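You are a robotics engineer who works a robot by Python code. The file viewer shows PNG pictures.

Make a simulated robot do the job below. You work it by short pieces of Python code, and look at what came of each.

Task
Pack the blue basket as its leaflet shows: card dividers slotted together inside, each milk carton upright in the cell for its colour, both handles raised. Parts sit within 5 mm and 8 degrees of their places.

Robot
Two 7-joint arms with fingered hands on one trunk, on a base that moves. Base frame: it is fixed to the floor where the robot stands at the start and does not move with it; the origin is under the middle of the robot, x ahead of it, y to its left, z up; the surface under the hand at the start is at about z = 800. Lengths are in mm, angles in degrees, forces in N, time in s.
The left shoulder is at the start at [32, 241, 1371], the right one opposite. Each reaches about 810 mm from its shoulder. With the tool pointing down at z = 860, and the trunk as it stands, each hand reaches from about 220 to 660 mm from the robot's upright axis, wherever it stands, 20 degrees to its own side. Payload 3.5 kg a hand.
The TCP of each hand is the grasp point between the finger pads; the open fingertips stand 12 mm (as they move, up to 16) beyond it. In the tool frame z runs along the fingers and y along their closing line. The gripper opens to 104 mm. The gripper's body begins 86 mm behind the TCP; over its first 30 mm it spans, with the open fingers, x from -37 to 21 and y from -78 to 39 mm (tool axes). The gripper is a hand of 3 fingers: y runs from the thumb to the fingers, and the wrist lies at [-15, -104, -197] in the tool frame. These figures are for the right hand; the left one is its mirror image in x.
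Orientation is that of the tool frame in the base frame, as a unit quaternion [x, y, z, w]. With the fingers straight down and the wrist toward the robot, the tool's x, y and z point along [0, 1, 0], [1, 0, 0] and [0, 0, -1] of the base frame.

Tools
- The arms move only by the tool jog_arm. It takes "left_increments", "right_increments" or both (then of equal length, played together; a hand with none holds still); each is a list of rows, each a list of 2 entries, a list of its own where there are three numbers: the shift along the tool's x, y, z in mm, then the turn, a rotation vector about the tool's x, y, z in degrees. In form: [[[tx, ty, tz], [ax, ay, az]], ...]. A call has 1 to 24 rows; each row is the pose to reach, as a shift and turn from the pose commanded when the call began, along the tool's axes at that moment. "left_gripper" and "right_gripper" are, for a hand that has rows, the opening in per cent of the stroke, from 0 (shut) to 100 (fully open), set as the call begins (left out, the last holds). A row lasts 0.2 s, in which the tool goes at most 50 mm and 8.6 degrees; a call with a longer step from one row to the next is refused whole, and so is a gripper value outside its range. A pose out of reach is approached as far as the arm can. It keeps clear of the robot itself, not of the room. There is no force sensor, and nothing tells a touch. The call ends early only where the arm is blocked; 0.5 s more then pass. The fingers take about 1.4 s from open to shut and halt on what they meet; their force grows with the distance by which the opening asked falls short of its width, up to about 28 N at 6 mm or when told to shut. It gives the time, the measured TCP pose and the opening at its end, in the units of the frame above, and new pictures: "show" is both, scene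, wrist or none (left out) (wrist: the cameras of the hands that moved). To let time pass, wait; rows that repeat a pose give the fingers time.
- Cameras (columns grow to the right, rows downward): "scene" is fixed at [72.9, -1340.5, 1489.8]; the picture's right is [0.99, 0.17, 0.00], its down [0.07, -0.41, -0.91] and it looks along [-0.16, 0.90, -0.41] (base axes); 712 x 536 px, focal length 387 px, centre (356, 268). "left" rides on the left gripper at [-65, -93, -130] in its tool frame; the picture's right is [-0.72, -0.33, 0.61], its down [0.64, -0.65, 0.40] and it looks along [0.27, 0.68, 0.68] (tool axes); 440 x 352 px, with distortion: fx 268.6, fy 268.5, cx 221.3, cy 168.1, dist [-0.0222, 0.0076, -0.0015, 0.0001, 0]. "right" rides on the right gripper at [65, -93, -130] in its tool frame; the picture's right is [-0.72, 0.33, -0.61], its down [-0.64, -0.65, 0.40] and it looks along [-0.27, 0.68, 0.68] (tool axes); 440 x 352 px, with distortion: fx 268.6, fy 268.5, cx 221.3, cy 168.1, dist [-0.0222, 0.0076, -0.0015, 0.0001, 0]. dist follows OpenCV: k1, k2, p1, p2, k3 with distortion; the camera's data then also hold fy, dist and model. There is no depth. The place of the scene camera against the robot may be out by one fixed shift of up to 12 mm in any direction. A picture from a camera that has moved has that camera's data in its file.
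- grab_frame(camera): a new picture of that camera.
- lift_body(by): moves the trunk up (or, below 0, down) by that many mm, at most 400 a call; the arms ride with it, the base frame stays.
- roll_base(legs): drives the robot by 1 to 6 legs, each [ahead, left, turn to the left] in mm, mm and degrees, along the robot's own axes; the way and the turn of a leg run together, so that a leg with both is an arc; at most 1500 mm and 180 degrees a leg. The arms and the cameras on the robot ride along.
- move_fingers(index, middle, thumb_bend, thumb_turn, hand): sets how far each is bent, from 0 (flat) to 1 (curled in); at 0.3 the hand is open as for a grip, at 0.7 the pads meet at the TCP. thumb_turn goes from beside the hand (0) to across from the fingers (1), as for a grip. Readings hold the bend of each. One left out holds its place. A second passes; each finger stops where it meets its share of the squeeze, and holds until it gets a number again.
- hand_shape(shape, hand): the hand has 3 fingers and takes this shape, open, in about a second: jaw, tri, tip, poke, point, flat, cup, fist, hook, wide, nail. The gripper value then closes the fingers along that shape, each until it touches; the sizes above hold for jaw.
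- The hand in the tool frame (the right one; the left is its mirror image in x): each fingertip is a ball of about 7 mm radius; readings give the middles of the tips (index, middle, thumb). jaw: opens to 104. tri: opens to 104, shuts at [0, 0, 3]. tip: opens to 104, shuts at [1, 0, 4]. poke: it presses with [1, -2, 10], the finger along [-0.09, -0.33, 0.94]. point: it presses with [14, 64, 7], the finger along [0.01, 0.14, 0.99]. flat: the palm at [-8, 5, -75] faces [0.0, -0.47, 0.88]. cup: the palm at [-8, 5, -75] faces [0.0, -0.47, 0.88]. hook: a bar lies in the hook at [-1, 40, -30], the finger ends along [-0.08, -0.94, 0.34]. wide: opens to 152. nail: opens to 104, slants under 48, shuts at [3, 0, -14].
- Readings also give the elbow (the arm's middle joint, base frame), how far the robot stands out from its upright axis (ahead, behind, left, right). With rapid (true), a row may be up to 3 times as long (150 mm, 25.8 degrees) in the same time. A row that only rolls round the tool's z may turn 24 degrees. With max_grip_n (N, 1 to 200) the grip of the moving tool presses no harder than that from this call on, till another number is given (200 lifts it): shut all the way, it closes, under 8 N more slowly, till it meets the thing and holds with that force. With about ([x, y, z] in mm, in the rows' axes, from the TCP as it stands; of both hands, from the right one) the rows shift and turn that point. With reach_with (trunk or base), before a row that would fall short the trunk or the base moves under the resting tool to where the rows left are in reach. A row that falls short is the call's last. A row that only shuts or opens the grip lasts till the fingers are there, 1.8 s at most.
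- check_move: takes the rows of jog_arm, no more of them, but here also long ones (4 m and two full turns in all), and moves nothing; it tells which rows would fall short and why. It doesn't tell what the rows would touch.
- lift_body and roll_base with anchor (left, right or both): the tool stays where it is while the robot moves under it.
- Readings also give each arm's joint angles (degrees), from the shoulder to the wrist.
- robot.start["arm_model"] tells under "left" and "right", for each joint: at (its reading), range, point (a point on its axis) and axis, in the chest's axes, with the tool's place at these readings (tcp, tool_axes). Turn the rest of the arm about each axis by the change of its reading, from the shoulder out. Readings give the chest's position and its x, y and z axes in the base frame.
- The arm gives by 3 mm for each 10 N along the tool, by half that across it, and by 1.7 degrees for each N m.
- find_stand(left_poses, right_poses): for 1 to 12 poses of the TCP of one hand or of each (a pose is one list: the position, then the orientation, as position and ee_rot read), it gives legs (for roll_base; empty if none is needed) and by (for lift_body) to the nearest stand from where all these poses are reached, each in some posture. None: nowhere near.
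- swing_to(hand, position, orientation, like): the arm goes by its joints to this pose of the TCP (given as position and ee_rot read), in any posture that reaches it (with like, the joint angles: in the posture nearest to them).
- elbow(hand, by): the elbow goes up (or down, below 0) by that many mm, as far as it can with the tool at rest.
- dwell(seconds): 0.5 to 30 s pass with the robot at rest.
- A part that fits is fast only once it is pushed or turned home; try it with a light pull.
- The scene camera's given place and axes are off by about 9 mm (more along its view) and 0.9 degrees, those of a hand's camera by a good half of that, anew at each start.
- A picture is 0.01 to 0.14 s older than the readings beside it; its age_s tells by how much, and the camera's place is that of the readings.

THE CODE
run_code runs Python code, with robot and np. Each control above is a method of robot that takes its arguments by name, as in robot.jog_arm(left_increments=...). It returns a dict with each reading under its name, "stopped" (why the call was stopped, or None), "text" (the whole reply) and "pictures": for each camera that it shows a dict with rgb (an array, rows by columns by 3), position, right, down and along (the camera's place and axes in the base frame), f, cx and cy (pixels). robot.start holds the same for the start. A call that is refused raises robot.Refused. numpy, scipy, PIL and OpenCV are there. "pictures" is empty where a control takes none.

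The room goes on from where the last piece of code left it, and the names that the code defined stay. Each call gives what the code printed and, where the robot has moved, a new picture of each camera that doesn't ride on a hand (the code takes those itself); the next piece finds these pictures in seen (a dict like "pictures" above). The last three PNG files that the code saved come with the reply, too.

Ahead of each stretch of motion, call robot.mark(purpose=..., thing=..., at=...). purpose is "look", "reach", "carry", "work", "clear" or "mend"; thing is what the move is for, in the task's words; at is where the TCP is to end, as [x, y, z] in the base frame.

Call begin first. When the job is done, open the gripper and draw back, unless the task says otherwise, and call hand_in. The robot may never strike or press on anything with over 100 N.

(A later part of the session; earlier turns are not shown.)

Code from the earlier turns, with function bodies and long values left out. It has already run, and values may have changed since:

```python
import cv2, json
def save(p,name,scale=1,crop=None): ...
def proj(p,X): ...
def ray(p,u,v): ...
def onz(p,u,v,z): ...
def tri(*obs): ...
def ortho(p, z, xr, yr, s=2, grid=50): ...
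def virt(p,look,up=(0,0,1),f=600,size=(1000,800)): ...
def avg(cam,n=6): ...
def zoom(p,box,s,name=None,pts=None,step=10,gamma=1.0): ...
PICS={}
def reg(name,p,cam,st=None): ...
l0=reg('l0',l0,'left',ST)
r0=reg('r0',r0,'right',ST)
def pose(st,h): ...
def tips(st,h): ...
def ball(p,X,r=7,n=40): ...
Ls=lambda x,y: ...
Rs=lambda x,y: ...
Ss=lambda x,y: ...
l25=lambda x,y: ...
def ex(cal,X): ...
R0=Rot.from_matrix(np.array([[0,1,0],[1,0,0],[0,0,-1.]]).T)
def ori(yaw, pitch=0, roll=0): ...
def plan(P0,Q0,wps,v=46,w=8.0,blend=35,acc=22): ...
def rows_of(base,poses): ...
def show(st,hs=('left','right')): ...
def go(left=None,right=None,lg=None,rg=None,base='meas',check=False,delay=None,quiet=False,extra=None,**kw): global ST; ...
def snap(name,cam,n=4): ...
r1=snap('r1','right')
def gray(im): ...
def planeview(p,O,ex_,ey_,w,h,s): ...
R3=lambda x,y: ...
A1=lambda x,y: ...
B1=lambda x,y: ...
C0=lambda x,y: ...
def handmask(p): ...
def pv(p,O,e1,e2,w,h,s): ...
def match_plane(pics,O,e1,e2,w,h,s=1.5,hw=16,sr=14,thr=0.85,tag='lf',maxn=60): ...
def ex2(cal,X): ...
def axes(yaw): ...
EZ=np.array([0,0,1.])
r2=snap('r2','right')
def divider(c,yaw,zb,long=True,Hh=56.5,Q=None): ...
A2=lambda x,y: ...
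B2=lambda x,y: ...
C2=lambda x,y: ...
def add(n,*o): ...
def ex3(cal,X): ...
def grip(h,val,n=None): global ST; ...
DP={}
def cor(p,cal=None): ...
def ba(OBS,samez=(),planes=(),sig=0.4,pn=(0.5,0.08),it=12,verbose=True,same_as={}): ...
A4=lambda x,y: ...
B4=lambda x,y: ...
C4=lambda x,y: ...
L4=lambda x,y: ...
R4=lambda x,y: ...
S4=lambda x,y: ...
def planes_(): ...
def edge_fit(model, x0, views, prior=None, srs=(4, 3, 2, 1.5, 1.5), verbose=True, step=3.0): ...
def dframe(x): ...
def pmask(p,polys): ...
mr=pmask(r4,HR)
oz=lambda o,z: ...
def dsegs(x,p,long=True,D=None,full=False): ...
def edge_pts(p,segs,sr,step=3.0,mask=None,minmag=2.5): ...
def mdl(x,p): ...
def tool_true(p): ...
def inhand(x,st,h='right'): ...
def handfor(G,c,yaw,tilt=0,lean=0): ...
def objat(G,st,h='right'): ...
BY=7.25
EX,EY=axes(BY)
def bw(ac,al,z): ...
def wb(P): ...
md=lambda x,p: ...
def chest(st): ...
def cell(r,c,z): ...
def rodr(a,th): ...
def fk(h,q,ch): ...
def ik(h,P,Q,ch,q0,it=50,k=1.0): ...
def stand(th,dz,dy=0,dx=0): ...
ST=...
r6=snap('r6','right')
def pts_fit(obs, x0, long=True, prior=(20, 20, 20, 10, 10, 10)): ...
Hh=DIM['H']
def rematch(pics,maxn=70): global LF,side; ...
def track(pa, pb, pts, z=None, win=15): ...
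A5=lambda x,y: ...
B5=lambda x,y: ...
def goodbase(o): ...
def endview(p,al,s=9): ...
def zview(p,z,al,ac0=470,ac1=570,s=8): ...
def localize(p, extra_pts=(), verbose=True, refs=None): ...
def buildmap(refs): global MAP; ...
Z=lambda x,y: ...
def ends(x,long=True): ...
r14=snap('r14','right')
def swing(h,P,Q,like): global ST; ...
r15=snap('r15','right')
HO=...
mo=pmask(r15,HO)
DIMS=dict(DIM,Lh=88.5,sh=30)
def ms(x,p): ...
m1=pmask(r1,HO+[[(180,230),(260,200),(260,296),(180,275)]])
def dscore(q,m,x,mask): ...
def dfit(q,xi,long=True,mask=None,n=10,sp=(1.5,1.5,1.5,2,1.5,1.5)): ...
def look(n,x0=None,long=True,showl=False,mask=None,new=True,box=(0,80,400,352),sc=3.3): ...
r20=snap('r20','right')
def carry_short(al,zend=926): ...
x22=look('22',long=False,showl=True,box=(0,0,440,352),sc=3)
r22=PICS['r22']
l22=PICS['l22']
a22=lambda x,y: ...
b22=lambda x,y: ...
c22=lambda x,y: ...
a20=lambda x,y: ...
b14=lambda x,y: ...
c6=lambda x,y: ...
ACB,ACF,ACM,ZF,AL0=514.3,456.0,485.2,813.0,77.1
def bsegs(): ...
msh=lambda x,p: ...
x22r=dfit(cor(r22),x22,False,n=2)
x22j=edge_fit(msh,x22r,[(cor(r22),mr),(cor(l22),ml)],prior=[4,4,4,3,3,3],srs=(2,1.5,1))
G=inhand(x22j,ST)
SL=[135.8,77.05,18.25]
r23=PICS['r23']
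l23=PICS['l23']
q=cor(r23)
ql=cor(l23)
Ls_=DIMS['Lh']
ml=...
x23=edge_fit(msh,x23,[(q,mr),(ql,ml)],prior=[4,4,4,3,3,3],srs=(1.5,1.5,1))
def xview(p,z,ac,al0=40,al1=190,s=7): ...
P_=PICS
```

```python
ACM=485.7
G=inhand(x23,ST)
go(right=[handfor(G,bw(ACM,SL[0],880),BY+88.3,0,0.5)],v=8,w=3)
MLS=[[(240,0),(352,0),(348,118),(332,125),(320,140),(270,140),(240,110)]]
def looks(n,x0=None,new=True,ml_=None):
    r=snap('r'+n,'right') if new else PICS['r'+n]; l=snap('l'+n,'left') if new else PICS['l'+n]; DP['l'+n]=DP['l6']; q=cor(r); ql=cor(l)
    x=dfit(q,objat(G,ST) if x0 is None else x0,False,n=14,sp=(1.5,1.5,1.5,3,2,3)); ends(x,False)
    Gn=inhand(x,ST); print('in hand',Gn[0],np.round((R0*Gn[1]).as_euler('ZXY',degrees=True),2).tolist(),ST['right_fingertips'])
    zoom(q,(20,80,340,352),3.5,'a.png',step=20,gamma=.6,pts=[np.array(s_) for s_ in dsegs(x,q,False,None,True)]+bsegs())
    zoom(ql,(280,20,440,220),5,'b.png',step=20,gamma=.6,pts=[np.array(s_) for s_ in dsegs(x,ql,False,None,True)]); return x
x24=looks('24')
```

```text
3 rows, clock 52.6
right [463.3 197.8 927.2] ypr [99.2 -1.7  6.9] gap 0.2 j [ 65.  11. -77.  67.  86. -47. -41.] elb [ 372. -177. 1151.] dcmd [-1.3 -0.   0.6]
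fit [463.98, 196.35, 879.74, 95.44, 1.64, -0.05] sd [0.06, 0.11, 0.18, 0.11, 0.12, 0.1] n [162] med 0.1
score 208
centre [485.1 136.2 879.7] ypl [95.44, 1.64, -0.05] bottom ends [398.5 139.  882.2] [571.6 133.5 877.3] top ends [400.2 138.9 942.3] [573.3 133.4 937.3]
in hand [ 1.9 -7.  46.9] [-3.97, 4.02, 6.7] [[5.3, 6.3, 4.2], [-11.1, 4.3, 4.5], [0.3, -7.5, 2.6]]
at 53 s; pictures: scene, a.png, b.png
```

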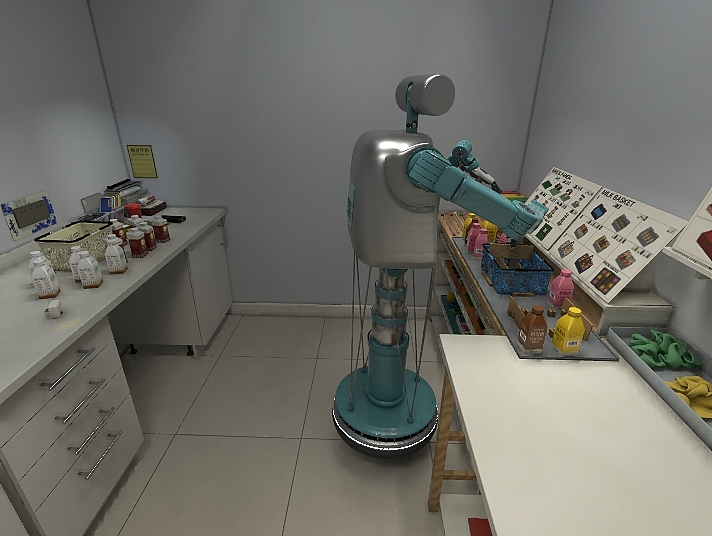

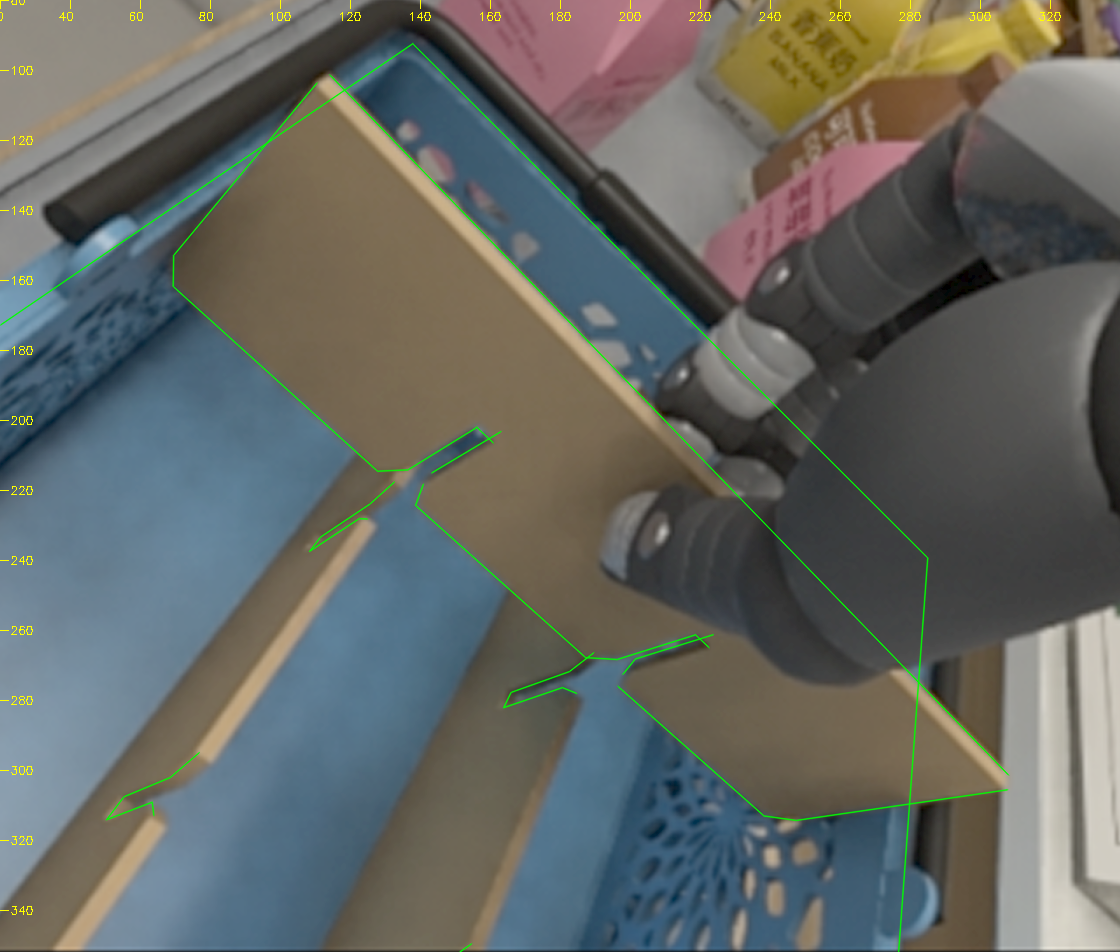

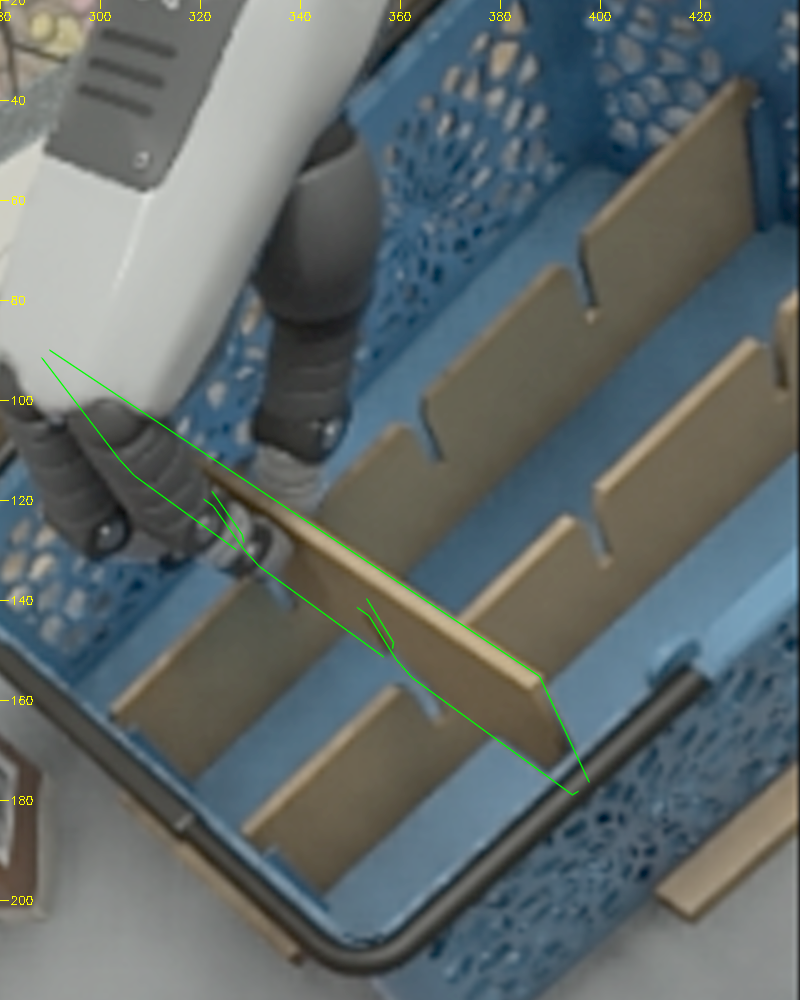

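```python
G=inhand(x24,ST)
go(right=[handfor(G,bw(ACM-.2,SL[0],876),BY+89)+(5,),handfor(G,bw(ACM-.2,SL[0],860),BY+89)+(8,),handfor(G,bw(ACM-.2,SL[0],ZF-1),BY+89)],v=13,w=2,blend=1)
x25=looks('25')
zoom(PICS['r25'],(0,0,440,352),3,'c.png',step=20,gamma=.6);
```

```text
9 rows, clock 54.8
right [463.1 199.  860.3] ypr [100.3  -3.2   7.5] gap 0.2 j [ 58.   6. -76.  56.  87. -42. -54.] elb [ 348. -161. 1118.] dcmd [-0.6  1.6  1.5]
fit [463.66, 196.03, 813.19, 97.0, -0.16, -0.35] sd [0.07, 0.12, 0.23, 0.15, 0.15, 0.15] n [136] med 0.1
score 164
centre [484.7 135.9 813.2] ypl [97.0, -0.16, -0.35] bottom ends [398.1 136.3 812.9] [571.3 135.6 813.4] top ends [397.9 136.  873. ] [571.1 135.2 873.5]
in hand [ 3.7 -8.6 46.3] [-3.35, 3.97, 6.75] [[5.3, 6.3, 4.2], [-11.1, 4.3, 4.5], [-0.2, -8.6, 3.0]]
at 55 s; pictures: scene, a.png, b.png, c.png
```

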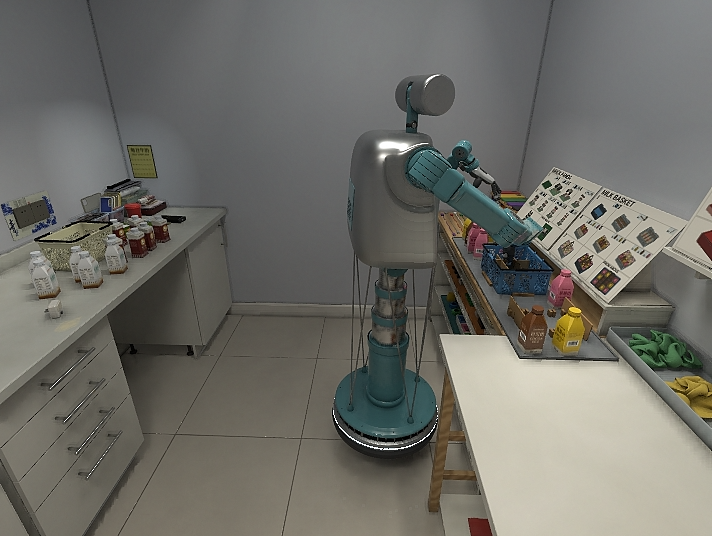

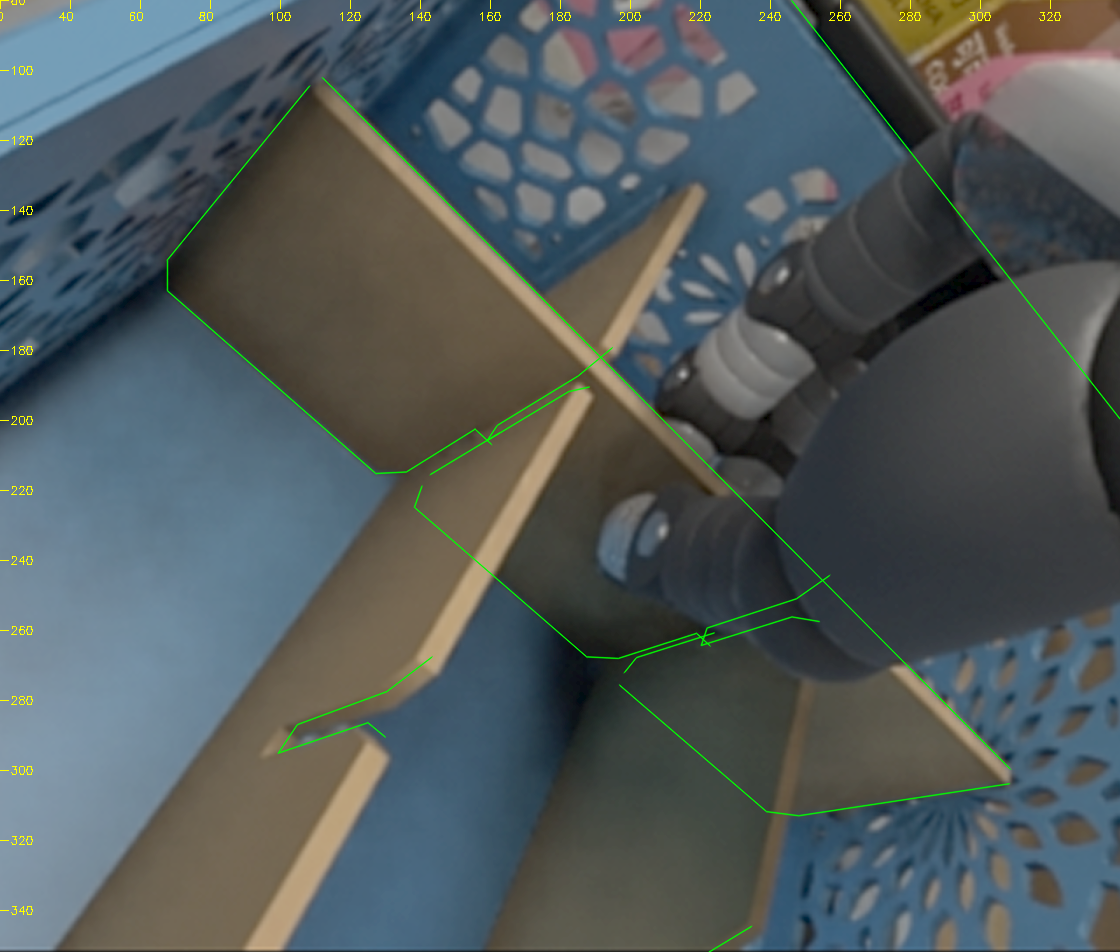

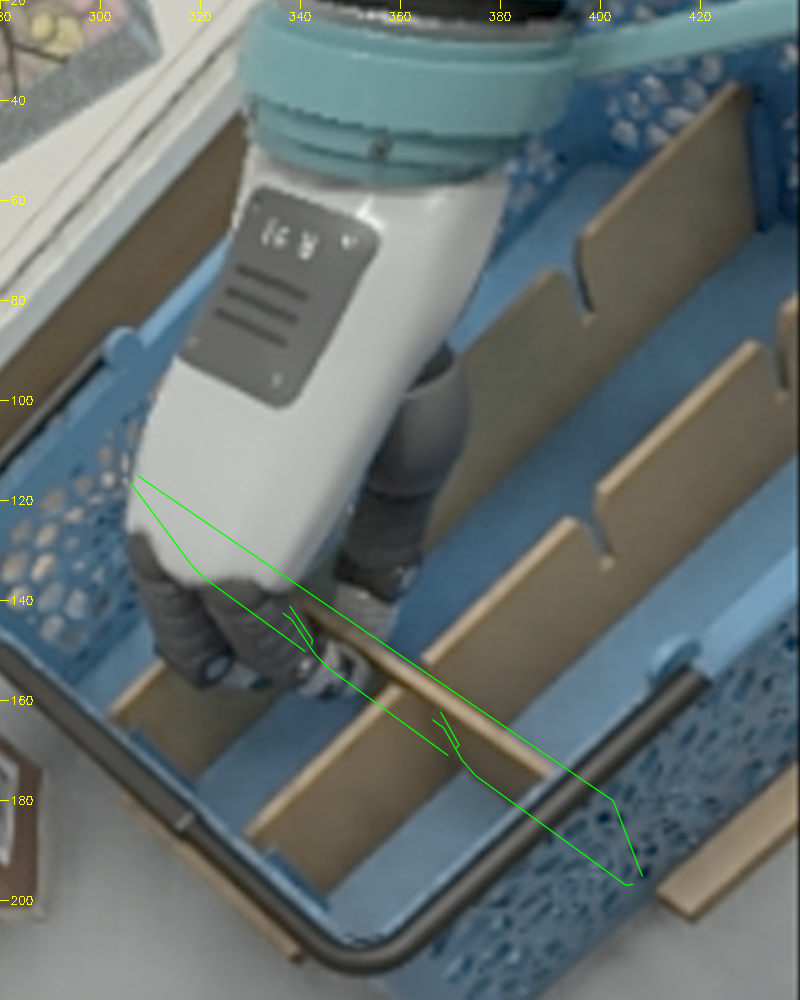

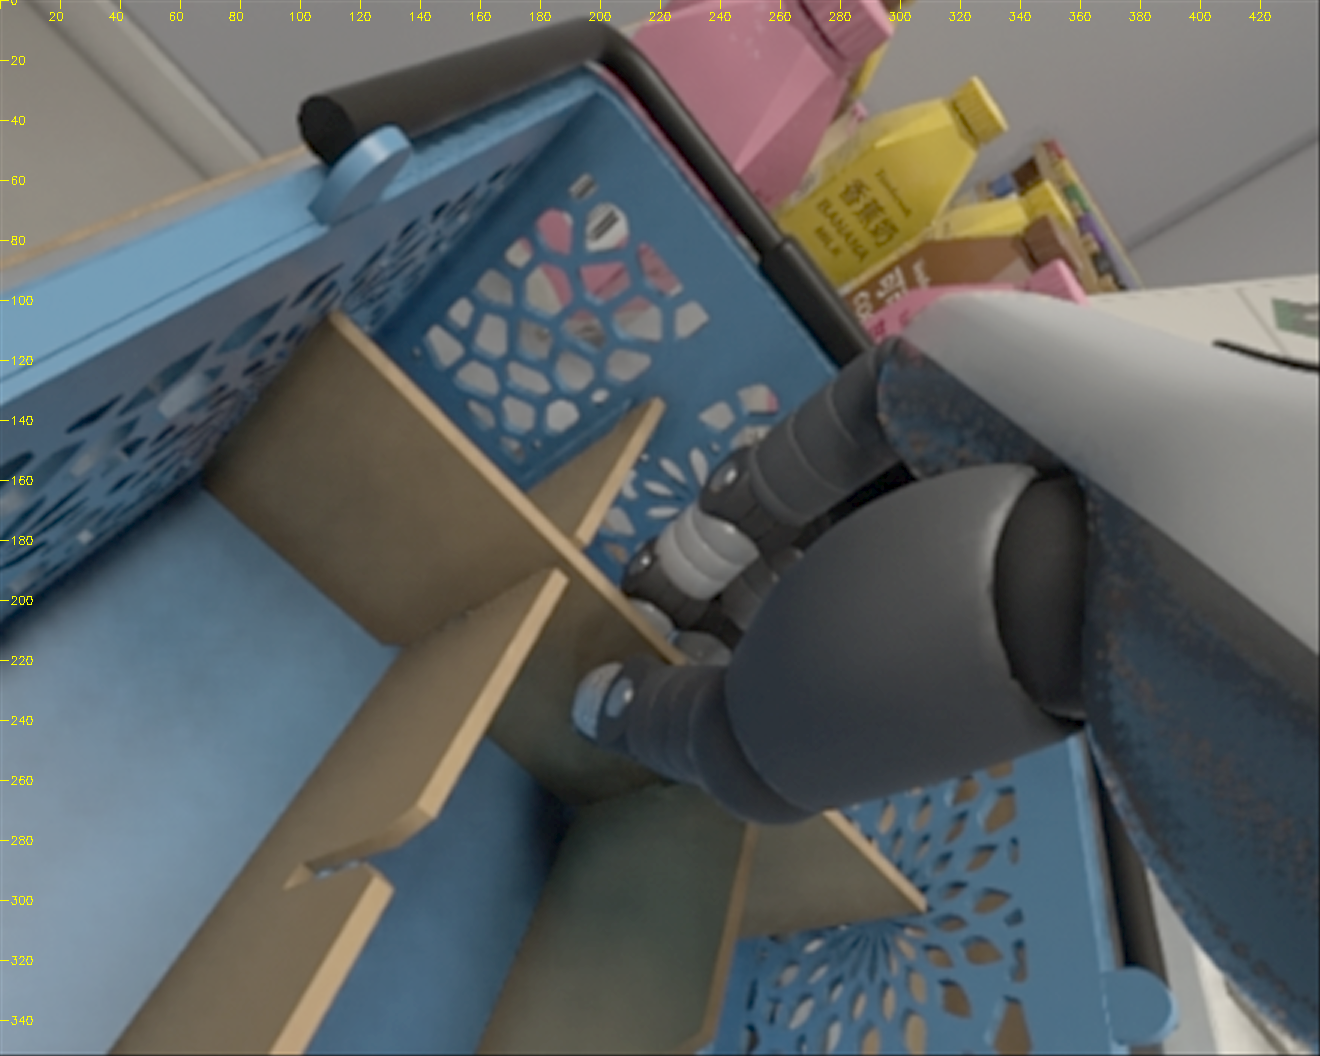

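```python
def sideview(p,al,ac0=590,ac1=700,z0=860,z1=980,s=4):
    im=planeview(cor(p),bw(ac0,al,z1),EX,-EZ,ac1-ac0,z1-z0,s); im=(255*(im/255.)**.7).astype(np.uint8)
    for a in range(ac0,ac1,10):
        for z in range(z0,z1,10): cv2.circle(im,(int((a-ac0)*s),int((z1-z)*s)),1,(255,0,0),-1)
    for a in range(ac0+10,ac1,20): cv2.putText(im,str(a),(int((a-ac0)*s)-12,12),0,.4,(255,255,0),1)
    for z in range(z0+10,z1,20): cv2.putText(im,str(z),(2,int((z1-z)*s)+4),0,.4,(255,255,0),1)
    return im
save(np.hstack([sideview(r15,-280),sideview(r2,-250),sideview(r1,-50),sideview(r0,-200)]),'a.png')
XS=[]
q15=cor(r15)
for ac,views in ((575,[(q15,mo),(cor(r1),m1),(cor(r14),pmask(r14,HO))]),(395,[(q15,mo)])):
    x=edge_fit(msh,np.r_[bw(ac,-252.5,809.3),BY,0,0],views,prior=[4,4,1.0,1,.3,2],srs=(3,2,1.5,1)); XS.append(x); print(wb(x[:3]))
zoom(PICS['s4'],(520,230,620,330),9,'b.png');
```

```text
fit [603.92, -176.59, 807.02, 7.52, 0.44, -0.16] sd [0.17, 0.19, 0.3, 0.15, 0.24, 0.12] n [51, 57, 30] med 0.09
[ 576.8 -251.4  807. ]
fit [425.04, -200.59, 809.32, 7.44, -0.04, -0.12] sd [0.16, 0.21, 1.0, 0.07, 0.26, 0.08] n [95] med 0.05
[ 396.3 -252.6  809.3]
at 55 s; pictures: a.png, b.png
```

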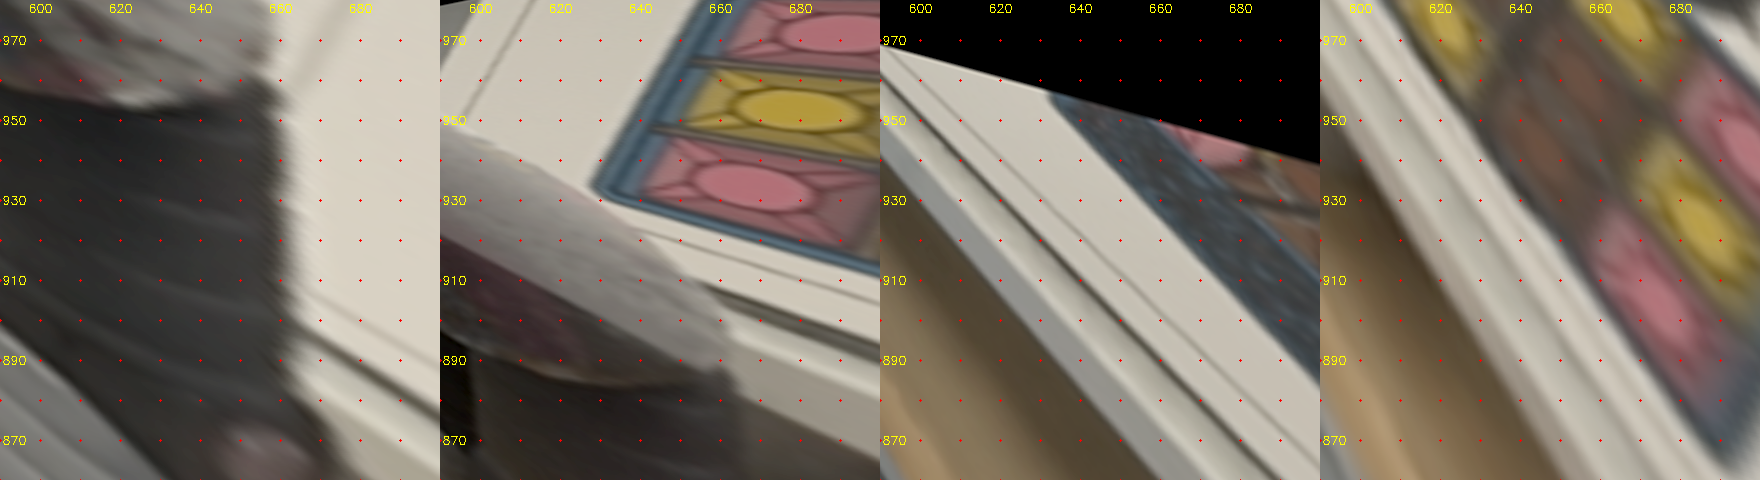

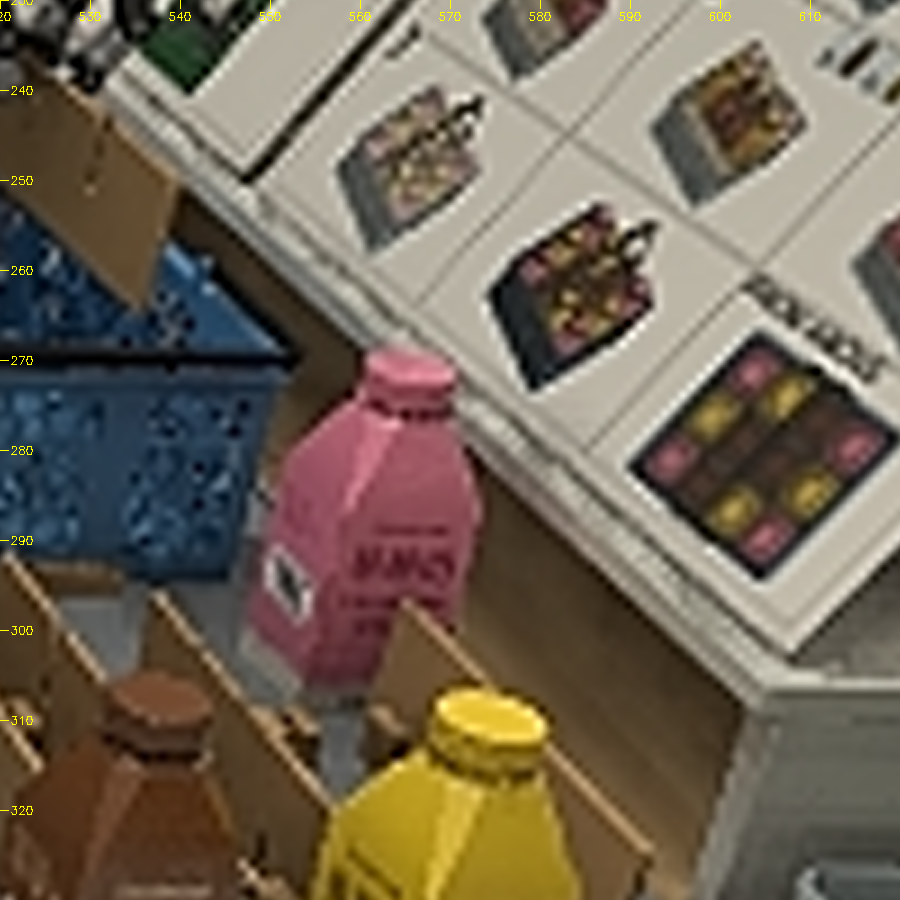

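```python
def ray2(p,u,v):
    q=cor(p); o=wb(q['position'])[[0,2]]; d=wb(ray(q,u,v))[[0,2]]; return o,d/np.linalg.norm(d)
def cross2(*rs):
    A=np.zeros((2,2));b=np.zeros(2)
    for o,d in rs: M=np.eye(2)-np.outer(d,d); A+=M; b+=M@o
    return np.linalg.solve(A,b)
ims=[zoom(cor(p),bx,5,gamma=.7,step=20,pts=[np.array([bw(ac,-400+10*i,z) for i in range(60)]) for ac,z in ((630,900),)]) for p,bx in ((r2,(200,0,320,120)),(r0,(120,150,240,270)),(r15,(170,30,290,150)))]
save(np.hstack(ims),'a.png')
```

```text
at 55 s; pictures: a.png
```

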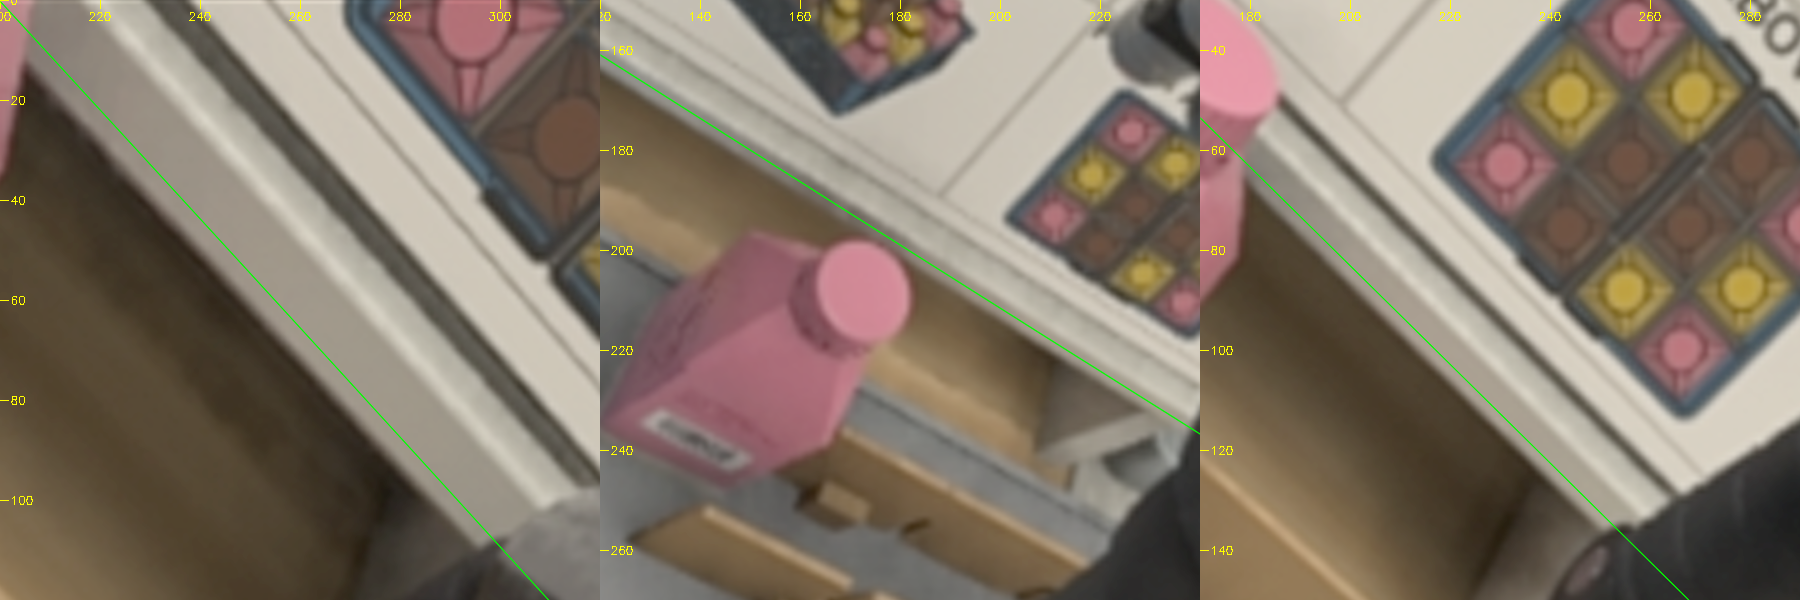

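```python
P,Q=pose(ST,'right')
robot.mark(purpose='clear',thing='short card divider',at=(P+[0,0,100]).tolist())
grip('right',19)
l26=snap('l26','left'); DP['l26']=DP['l6']; r26=snap('r26','right')
def toolview(p,st,h,x,s=5):
    P,Q=pose(st,h); im=planeview(cor(p),P+Q.apply([x,80,-130]),Q.apply([0,-1,0]),Q.apply([0,0,1]),170,155,s); im=(255*(im/255.)**.6).astype(np.uint8)
    for y in range(-80,81,10):
        for z in range(-120,21,10): cv2.circle(im,(int((80-y)*s),int((z+130)*s)),1,(255,0,0),-1)
        if y%20==0: cv2.putText(im,str(y),(int((80-y)*s)-8,12),0,.45,(255,255,0),1)
    for z in range(-120,21,20): cv2.putText(im,str(z),(2,int((z+130)*s)+4),0,.45,(255,255,0),1)
    return im
save(np.hstack([toolview(l26,ST,'right',10),toolview(l22,l22['st'],'right',10)]),'a.png')
zoom(r26,(0,0,440,352),2.5,'b.png',step=20,gamma=.6);
```

```text
grip right gap 20.5 [[5.6, 16.7, 3.9], [-10.8, 16.9, 2.4], [-0.3, -18.6, 3.1]] [463.5, 198.3, 858.8] 56.1 None
at 56 s; pictures: scene, a.png, b.png
```

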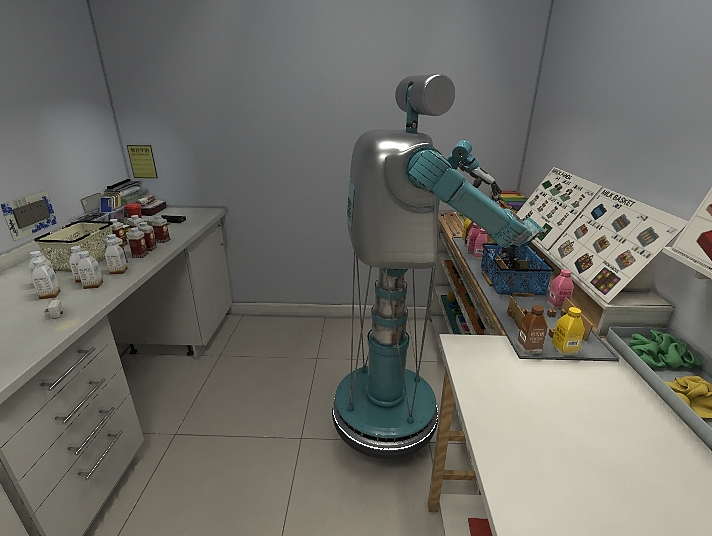

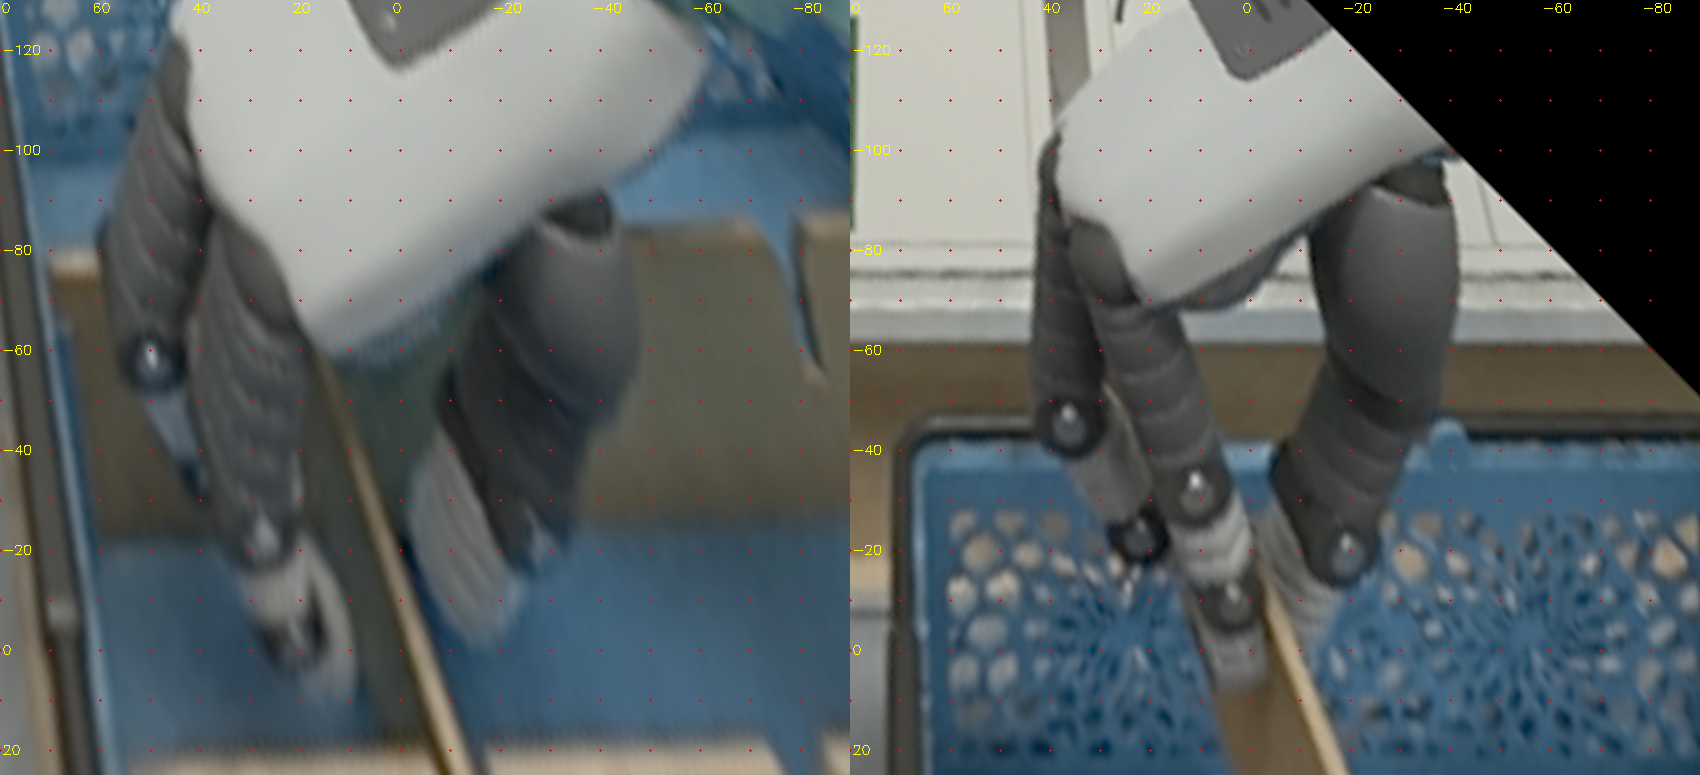

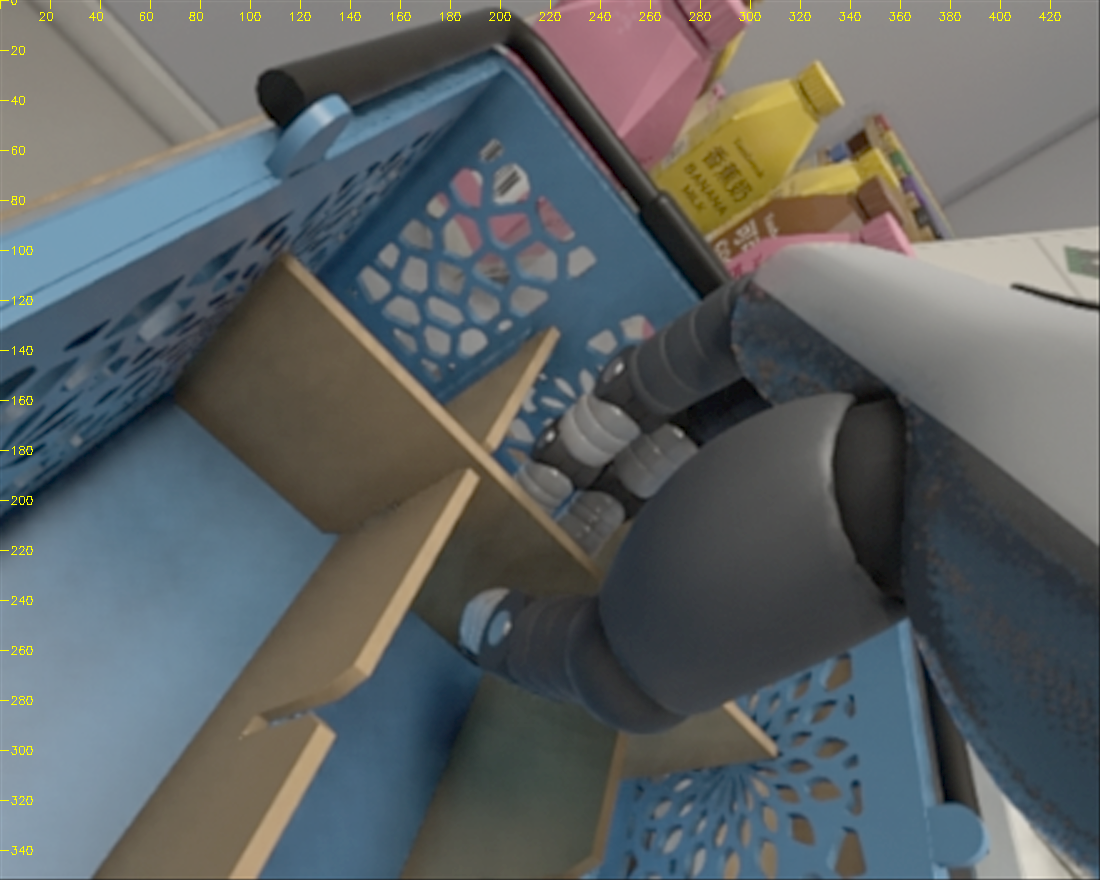

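```python
xS=np.r_[bw(576.0,-252.0,808.5),7.4,0,0]; g=np.r_[xS[:2],856]+0.5*EX
P,Q=pose(ST,'right')
robot.mark(purpose='reach',thing='short card divider',at=g.tolist())
wp=[(P+[0,0,35],None,30),(P+[0,0,112],ori(BY+85)),(bw(500,-120,985),ori(BY+25,6)),(g+100*EZ-20*EX,ori(BY,10)),(g+35*EZ,ori(7.4,10),30),(g,ori(7.4,10),20)]
go(right=wp,check=True)
go(right=wp,blend=40)
r27=snap('r27','right'); q=localize(r27)
x=dfit(q,xS,False,mo,n=3); ends(x,False); print(inhand(x,ST)[0])
zoom(q,(0,0,440,352),2.5,'a.png',step=20,gamma=.7,pts=[np.array(s_) for s_ in dsegs(x,q,False,None,True)]);
```

```text
19 rows: every row is in reach
right fingertips at the last pose, as now bent (base frame): [[621.0, -168.0, 856.0], [624.0, -185.0, 857.0], [588.0, -179.0, 851.0]]
19 rows, clock 60.4
right [ 603.6 -179.   857.9] ypr [ 7.9 -9.8  1.3] gap 20.9 j [ 44.  54. -70.  92.  12. -44.  73.] elb [ 297. -405. 1142.] dcmd [-1.7 -1.4  0.9]
loc r27 5 [-0.12, -1.52, 0.13, -0.02, 0.02, -0.01] med 0.13
fit [602.53, -177.39, 808.94, 7.32, -0.15, 3.27] sd [0.1, 0.06, 0.18, 0.13, 0.13, 0.13] n [125] med 0.07
score 170
centre [ 575.3 -252.   808.9] ypl [7.32, -0.15, 3.27] bottom ends [ 575.2 -165.4  808.7] [ 575.4 -338.6  809.2] top ends [ 578.7 -165.3  868.7] [ 578.9 -338.4  869.2]
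[ 1.8 -9.3 48.1]
at 60 s; pictures: scene, a.png
```

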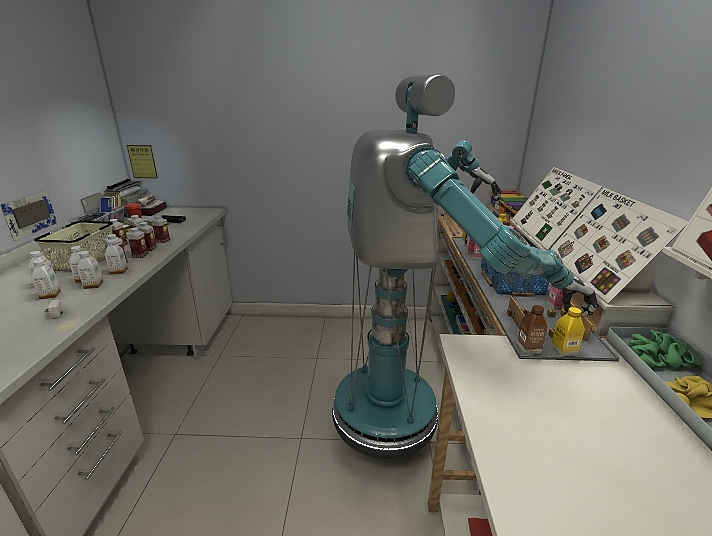

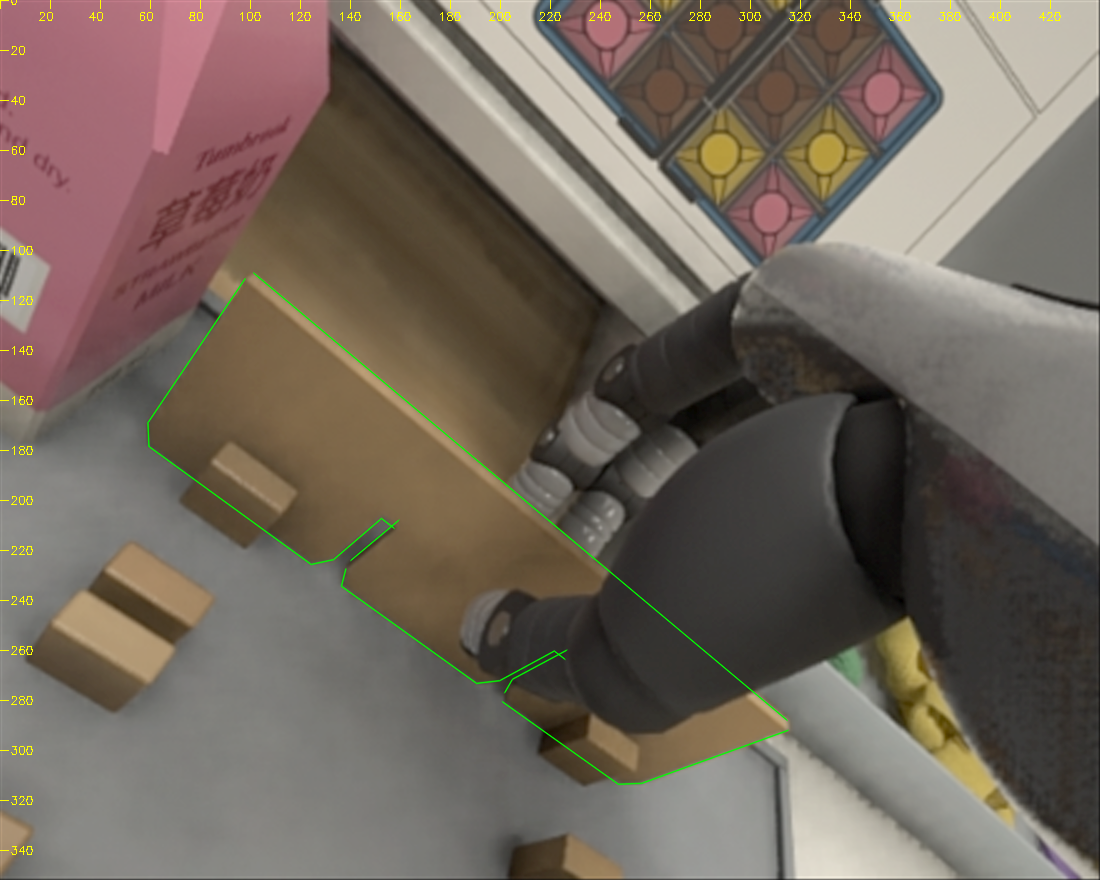

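```python
grip('right',0,9)
G=inhand(x,r27['st']); P,Q=pose(ST,'right'); a0=wb(P)
end=handfor(G,bw(ACM,SL[1],922),BY+89)
wp=[(P+42*EZ,None,22),(bw(a0[0]-50,a0[1]+5,985),ori(BY+5,9)),(bw(ACM+5,-90,1012),ori(BY+45,8)),(end[0]+28*EZ-12*EY,ori(BY+86,7)),end]
robot.mark(purpose='carry',thing='short card divider',at=handfor(G,bw(ACM,SL[1],ZF),BY+90)[0].tolist())
go(right=wp,blend=40)
x28=looks('28')
```

```text
grip right gap 0.2 [[5.9, 4.3, 4.8], [-11.7, 6.7, 2.8], [0.5, -8.8, 2.4]] [603.5, -179.4, 857.7] 62.1 None
17 rows, clock 66.0
right [476.7 137.6 971.6] ypr [96.5  1.5 13.5] gap 0.2 j [ 66.  25. -76.  81.  97. -45. -43.] elb [ 379. -252. 1163.] dcmd [ 0.7 -0.5  2.3]
fit [472.78, 139.57, 923.25, 100.51, 1.15, -6.36] sd [0.09, 0.15, 0.2, 0.13, 0.14, 0.11] n [146] med 0.09
score 185
centre [486.6  78.8 923.3] ypl [100.51, 1.15, -6.36] bottom ends [400.2  73.9 925. ] [573.1  83.7 921.5] top ends [401.8  67.3 984.7] [574.6  77.1 981.2]
in hand [ 3.8 -9.  47.6] [3.42, 2.12, 7.19] [[5.9, 4.3, 4.8], [-10.5, 6.4, 3.7], [0.5, -8.8, 2.4]]
at 66 s; pictures: scene, a.png, b.png
```

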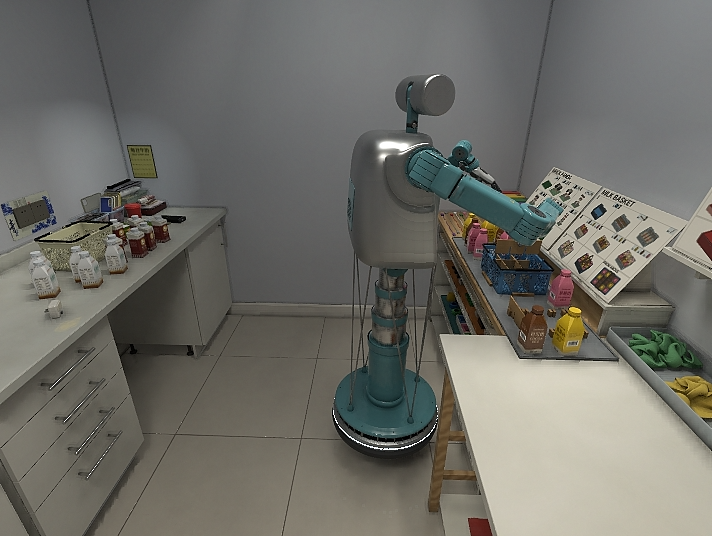

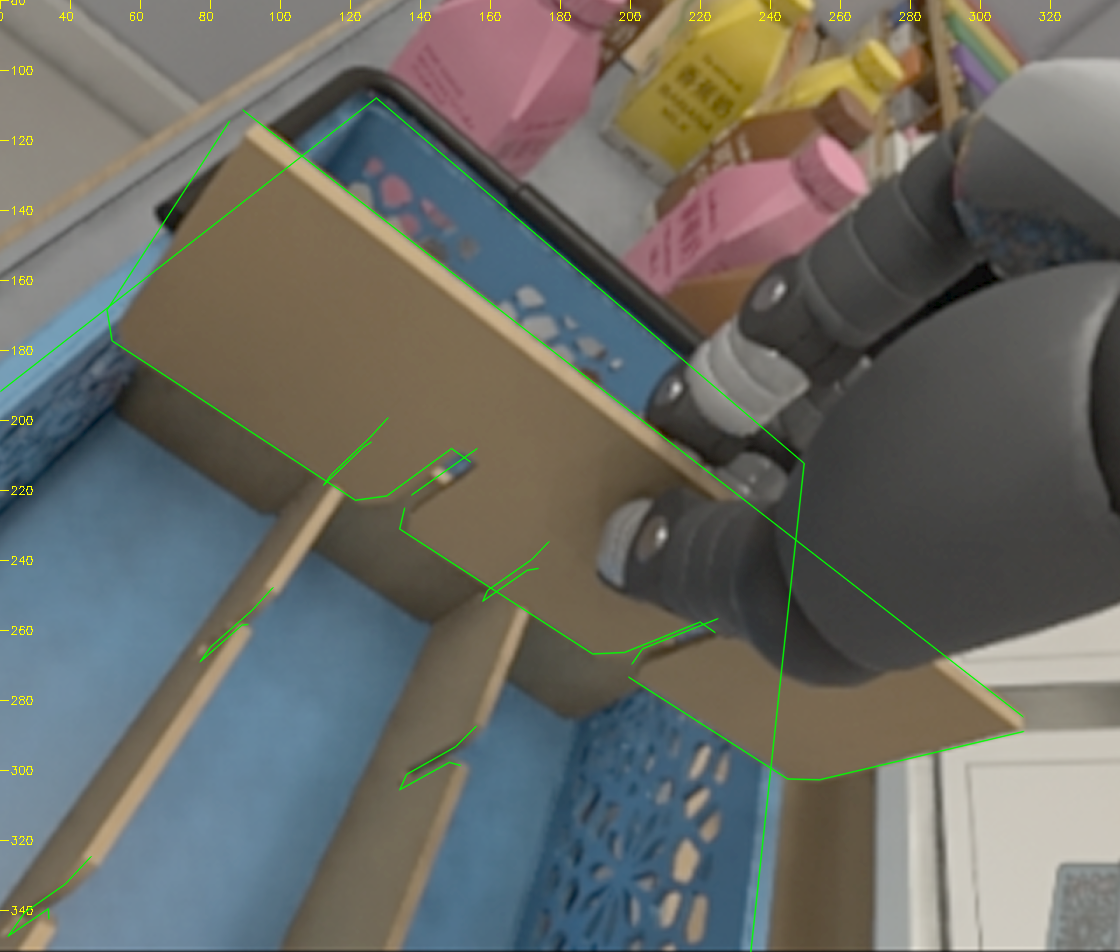

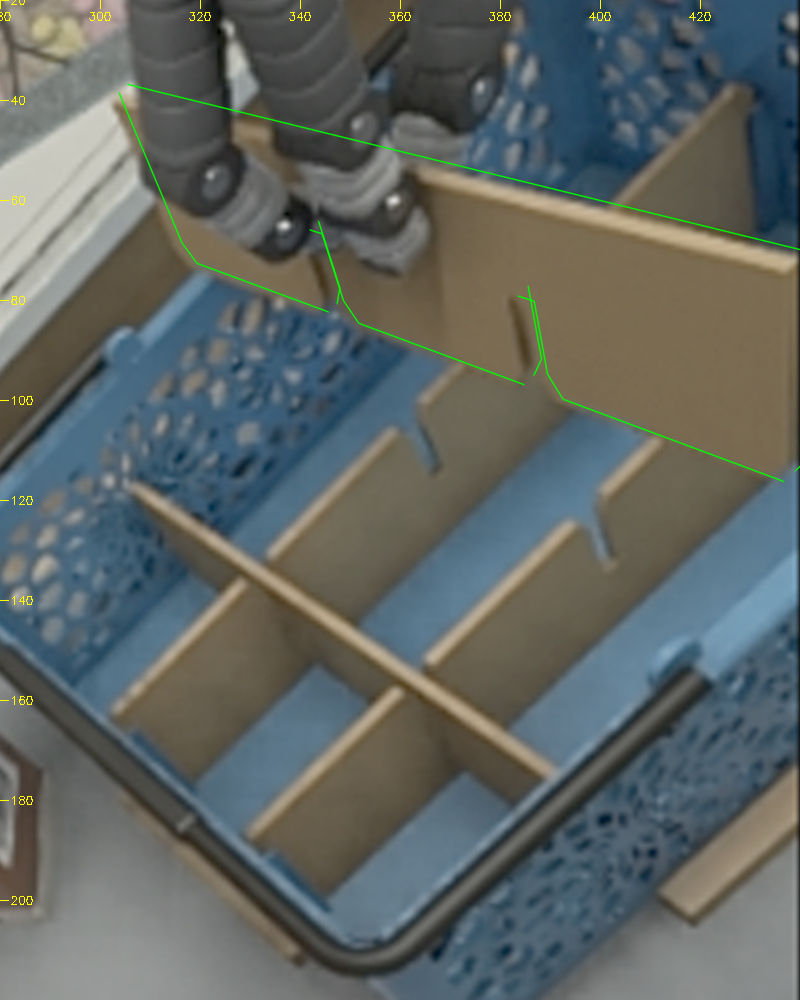

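```python
def refit_short(n,pr,pl,x0,mls):
    r=PICS['r'+n]; l=PICS['l'+n]; q=cor(r); ql=cor(l)
    x=pts_fit([(q,20+a/3.5,80+b/3.5,m) for a,b,m in pr]+[(ql,280+a/5,20+b/5,m) for a,b,m in pl],x0)
    x=edge_fit(msh,x,[(q,mr),(ql,pmask(l,mls))],prior=[4,4,4,3,3,3],srs=(1.5,1.5,1)); ends(x,False); print(dscore(q,msh,x,mr))
    zoom(q,(20,80,340,352),3.5,'a.png',step=20,gamma=.6,pts=[np.array(s_) for s_ in dsegs(x,q,False,None,True)]+bsegs())
    zoom(ql,(280,20,440,220),5,'b.png',step=20,gamma=.6,pts=[np.array(s_) for s_ in dsegs(x,ql,False,None,True)]); return x
x28=refit_short('28',[(252,128,(0,Ls_,Hh)),(1022,724,(0,-Ls_,Hh)),(115,343,(-1.5,Ls_-3.2,0)),(787,778,(-1.5,-Ls_+3.2,0)),(355,500,(-1.5,34.3,0))],[(790,265,(0,Ls_,Hh)),(118,103,(0,-Ls_,Hh)),(197,268,(1.5,-Ls_+3.2,0)),(770,478,(1.5,Ls_-3.2,0))],x28,[[(304,0),(385,0),(385,55),(368,62),(365,76),(330,74),(308,62)]])
```

```text
pts [474.  140.6 921.8 100.7   1.7  -5.8] 1.27
fit [474.55, 140.7, 922.15, 100.78, 1.4, -5.93] sd [0.06, 0.05, 0.06, 0.04, 0.05, 0.06] n [156, 54] med 0.1
centre [488.5  79.7 922.1] ypl [100.78, 1.4, -5.93] bottom ends [402.1  74.4 924.3] [574.9  85.  920. ] top ends [403.9  68.3 984. ] [576.8  78.9 979.8]
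205
at 66 s; pictures: a.png, b.png
```

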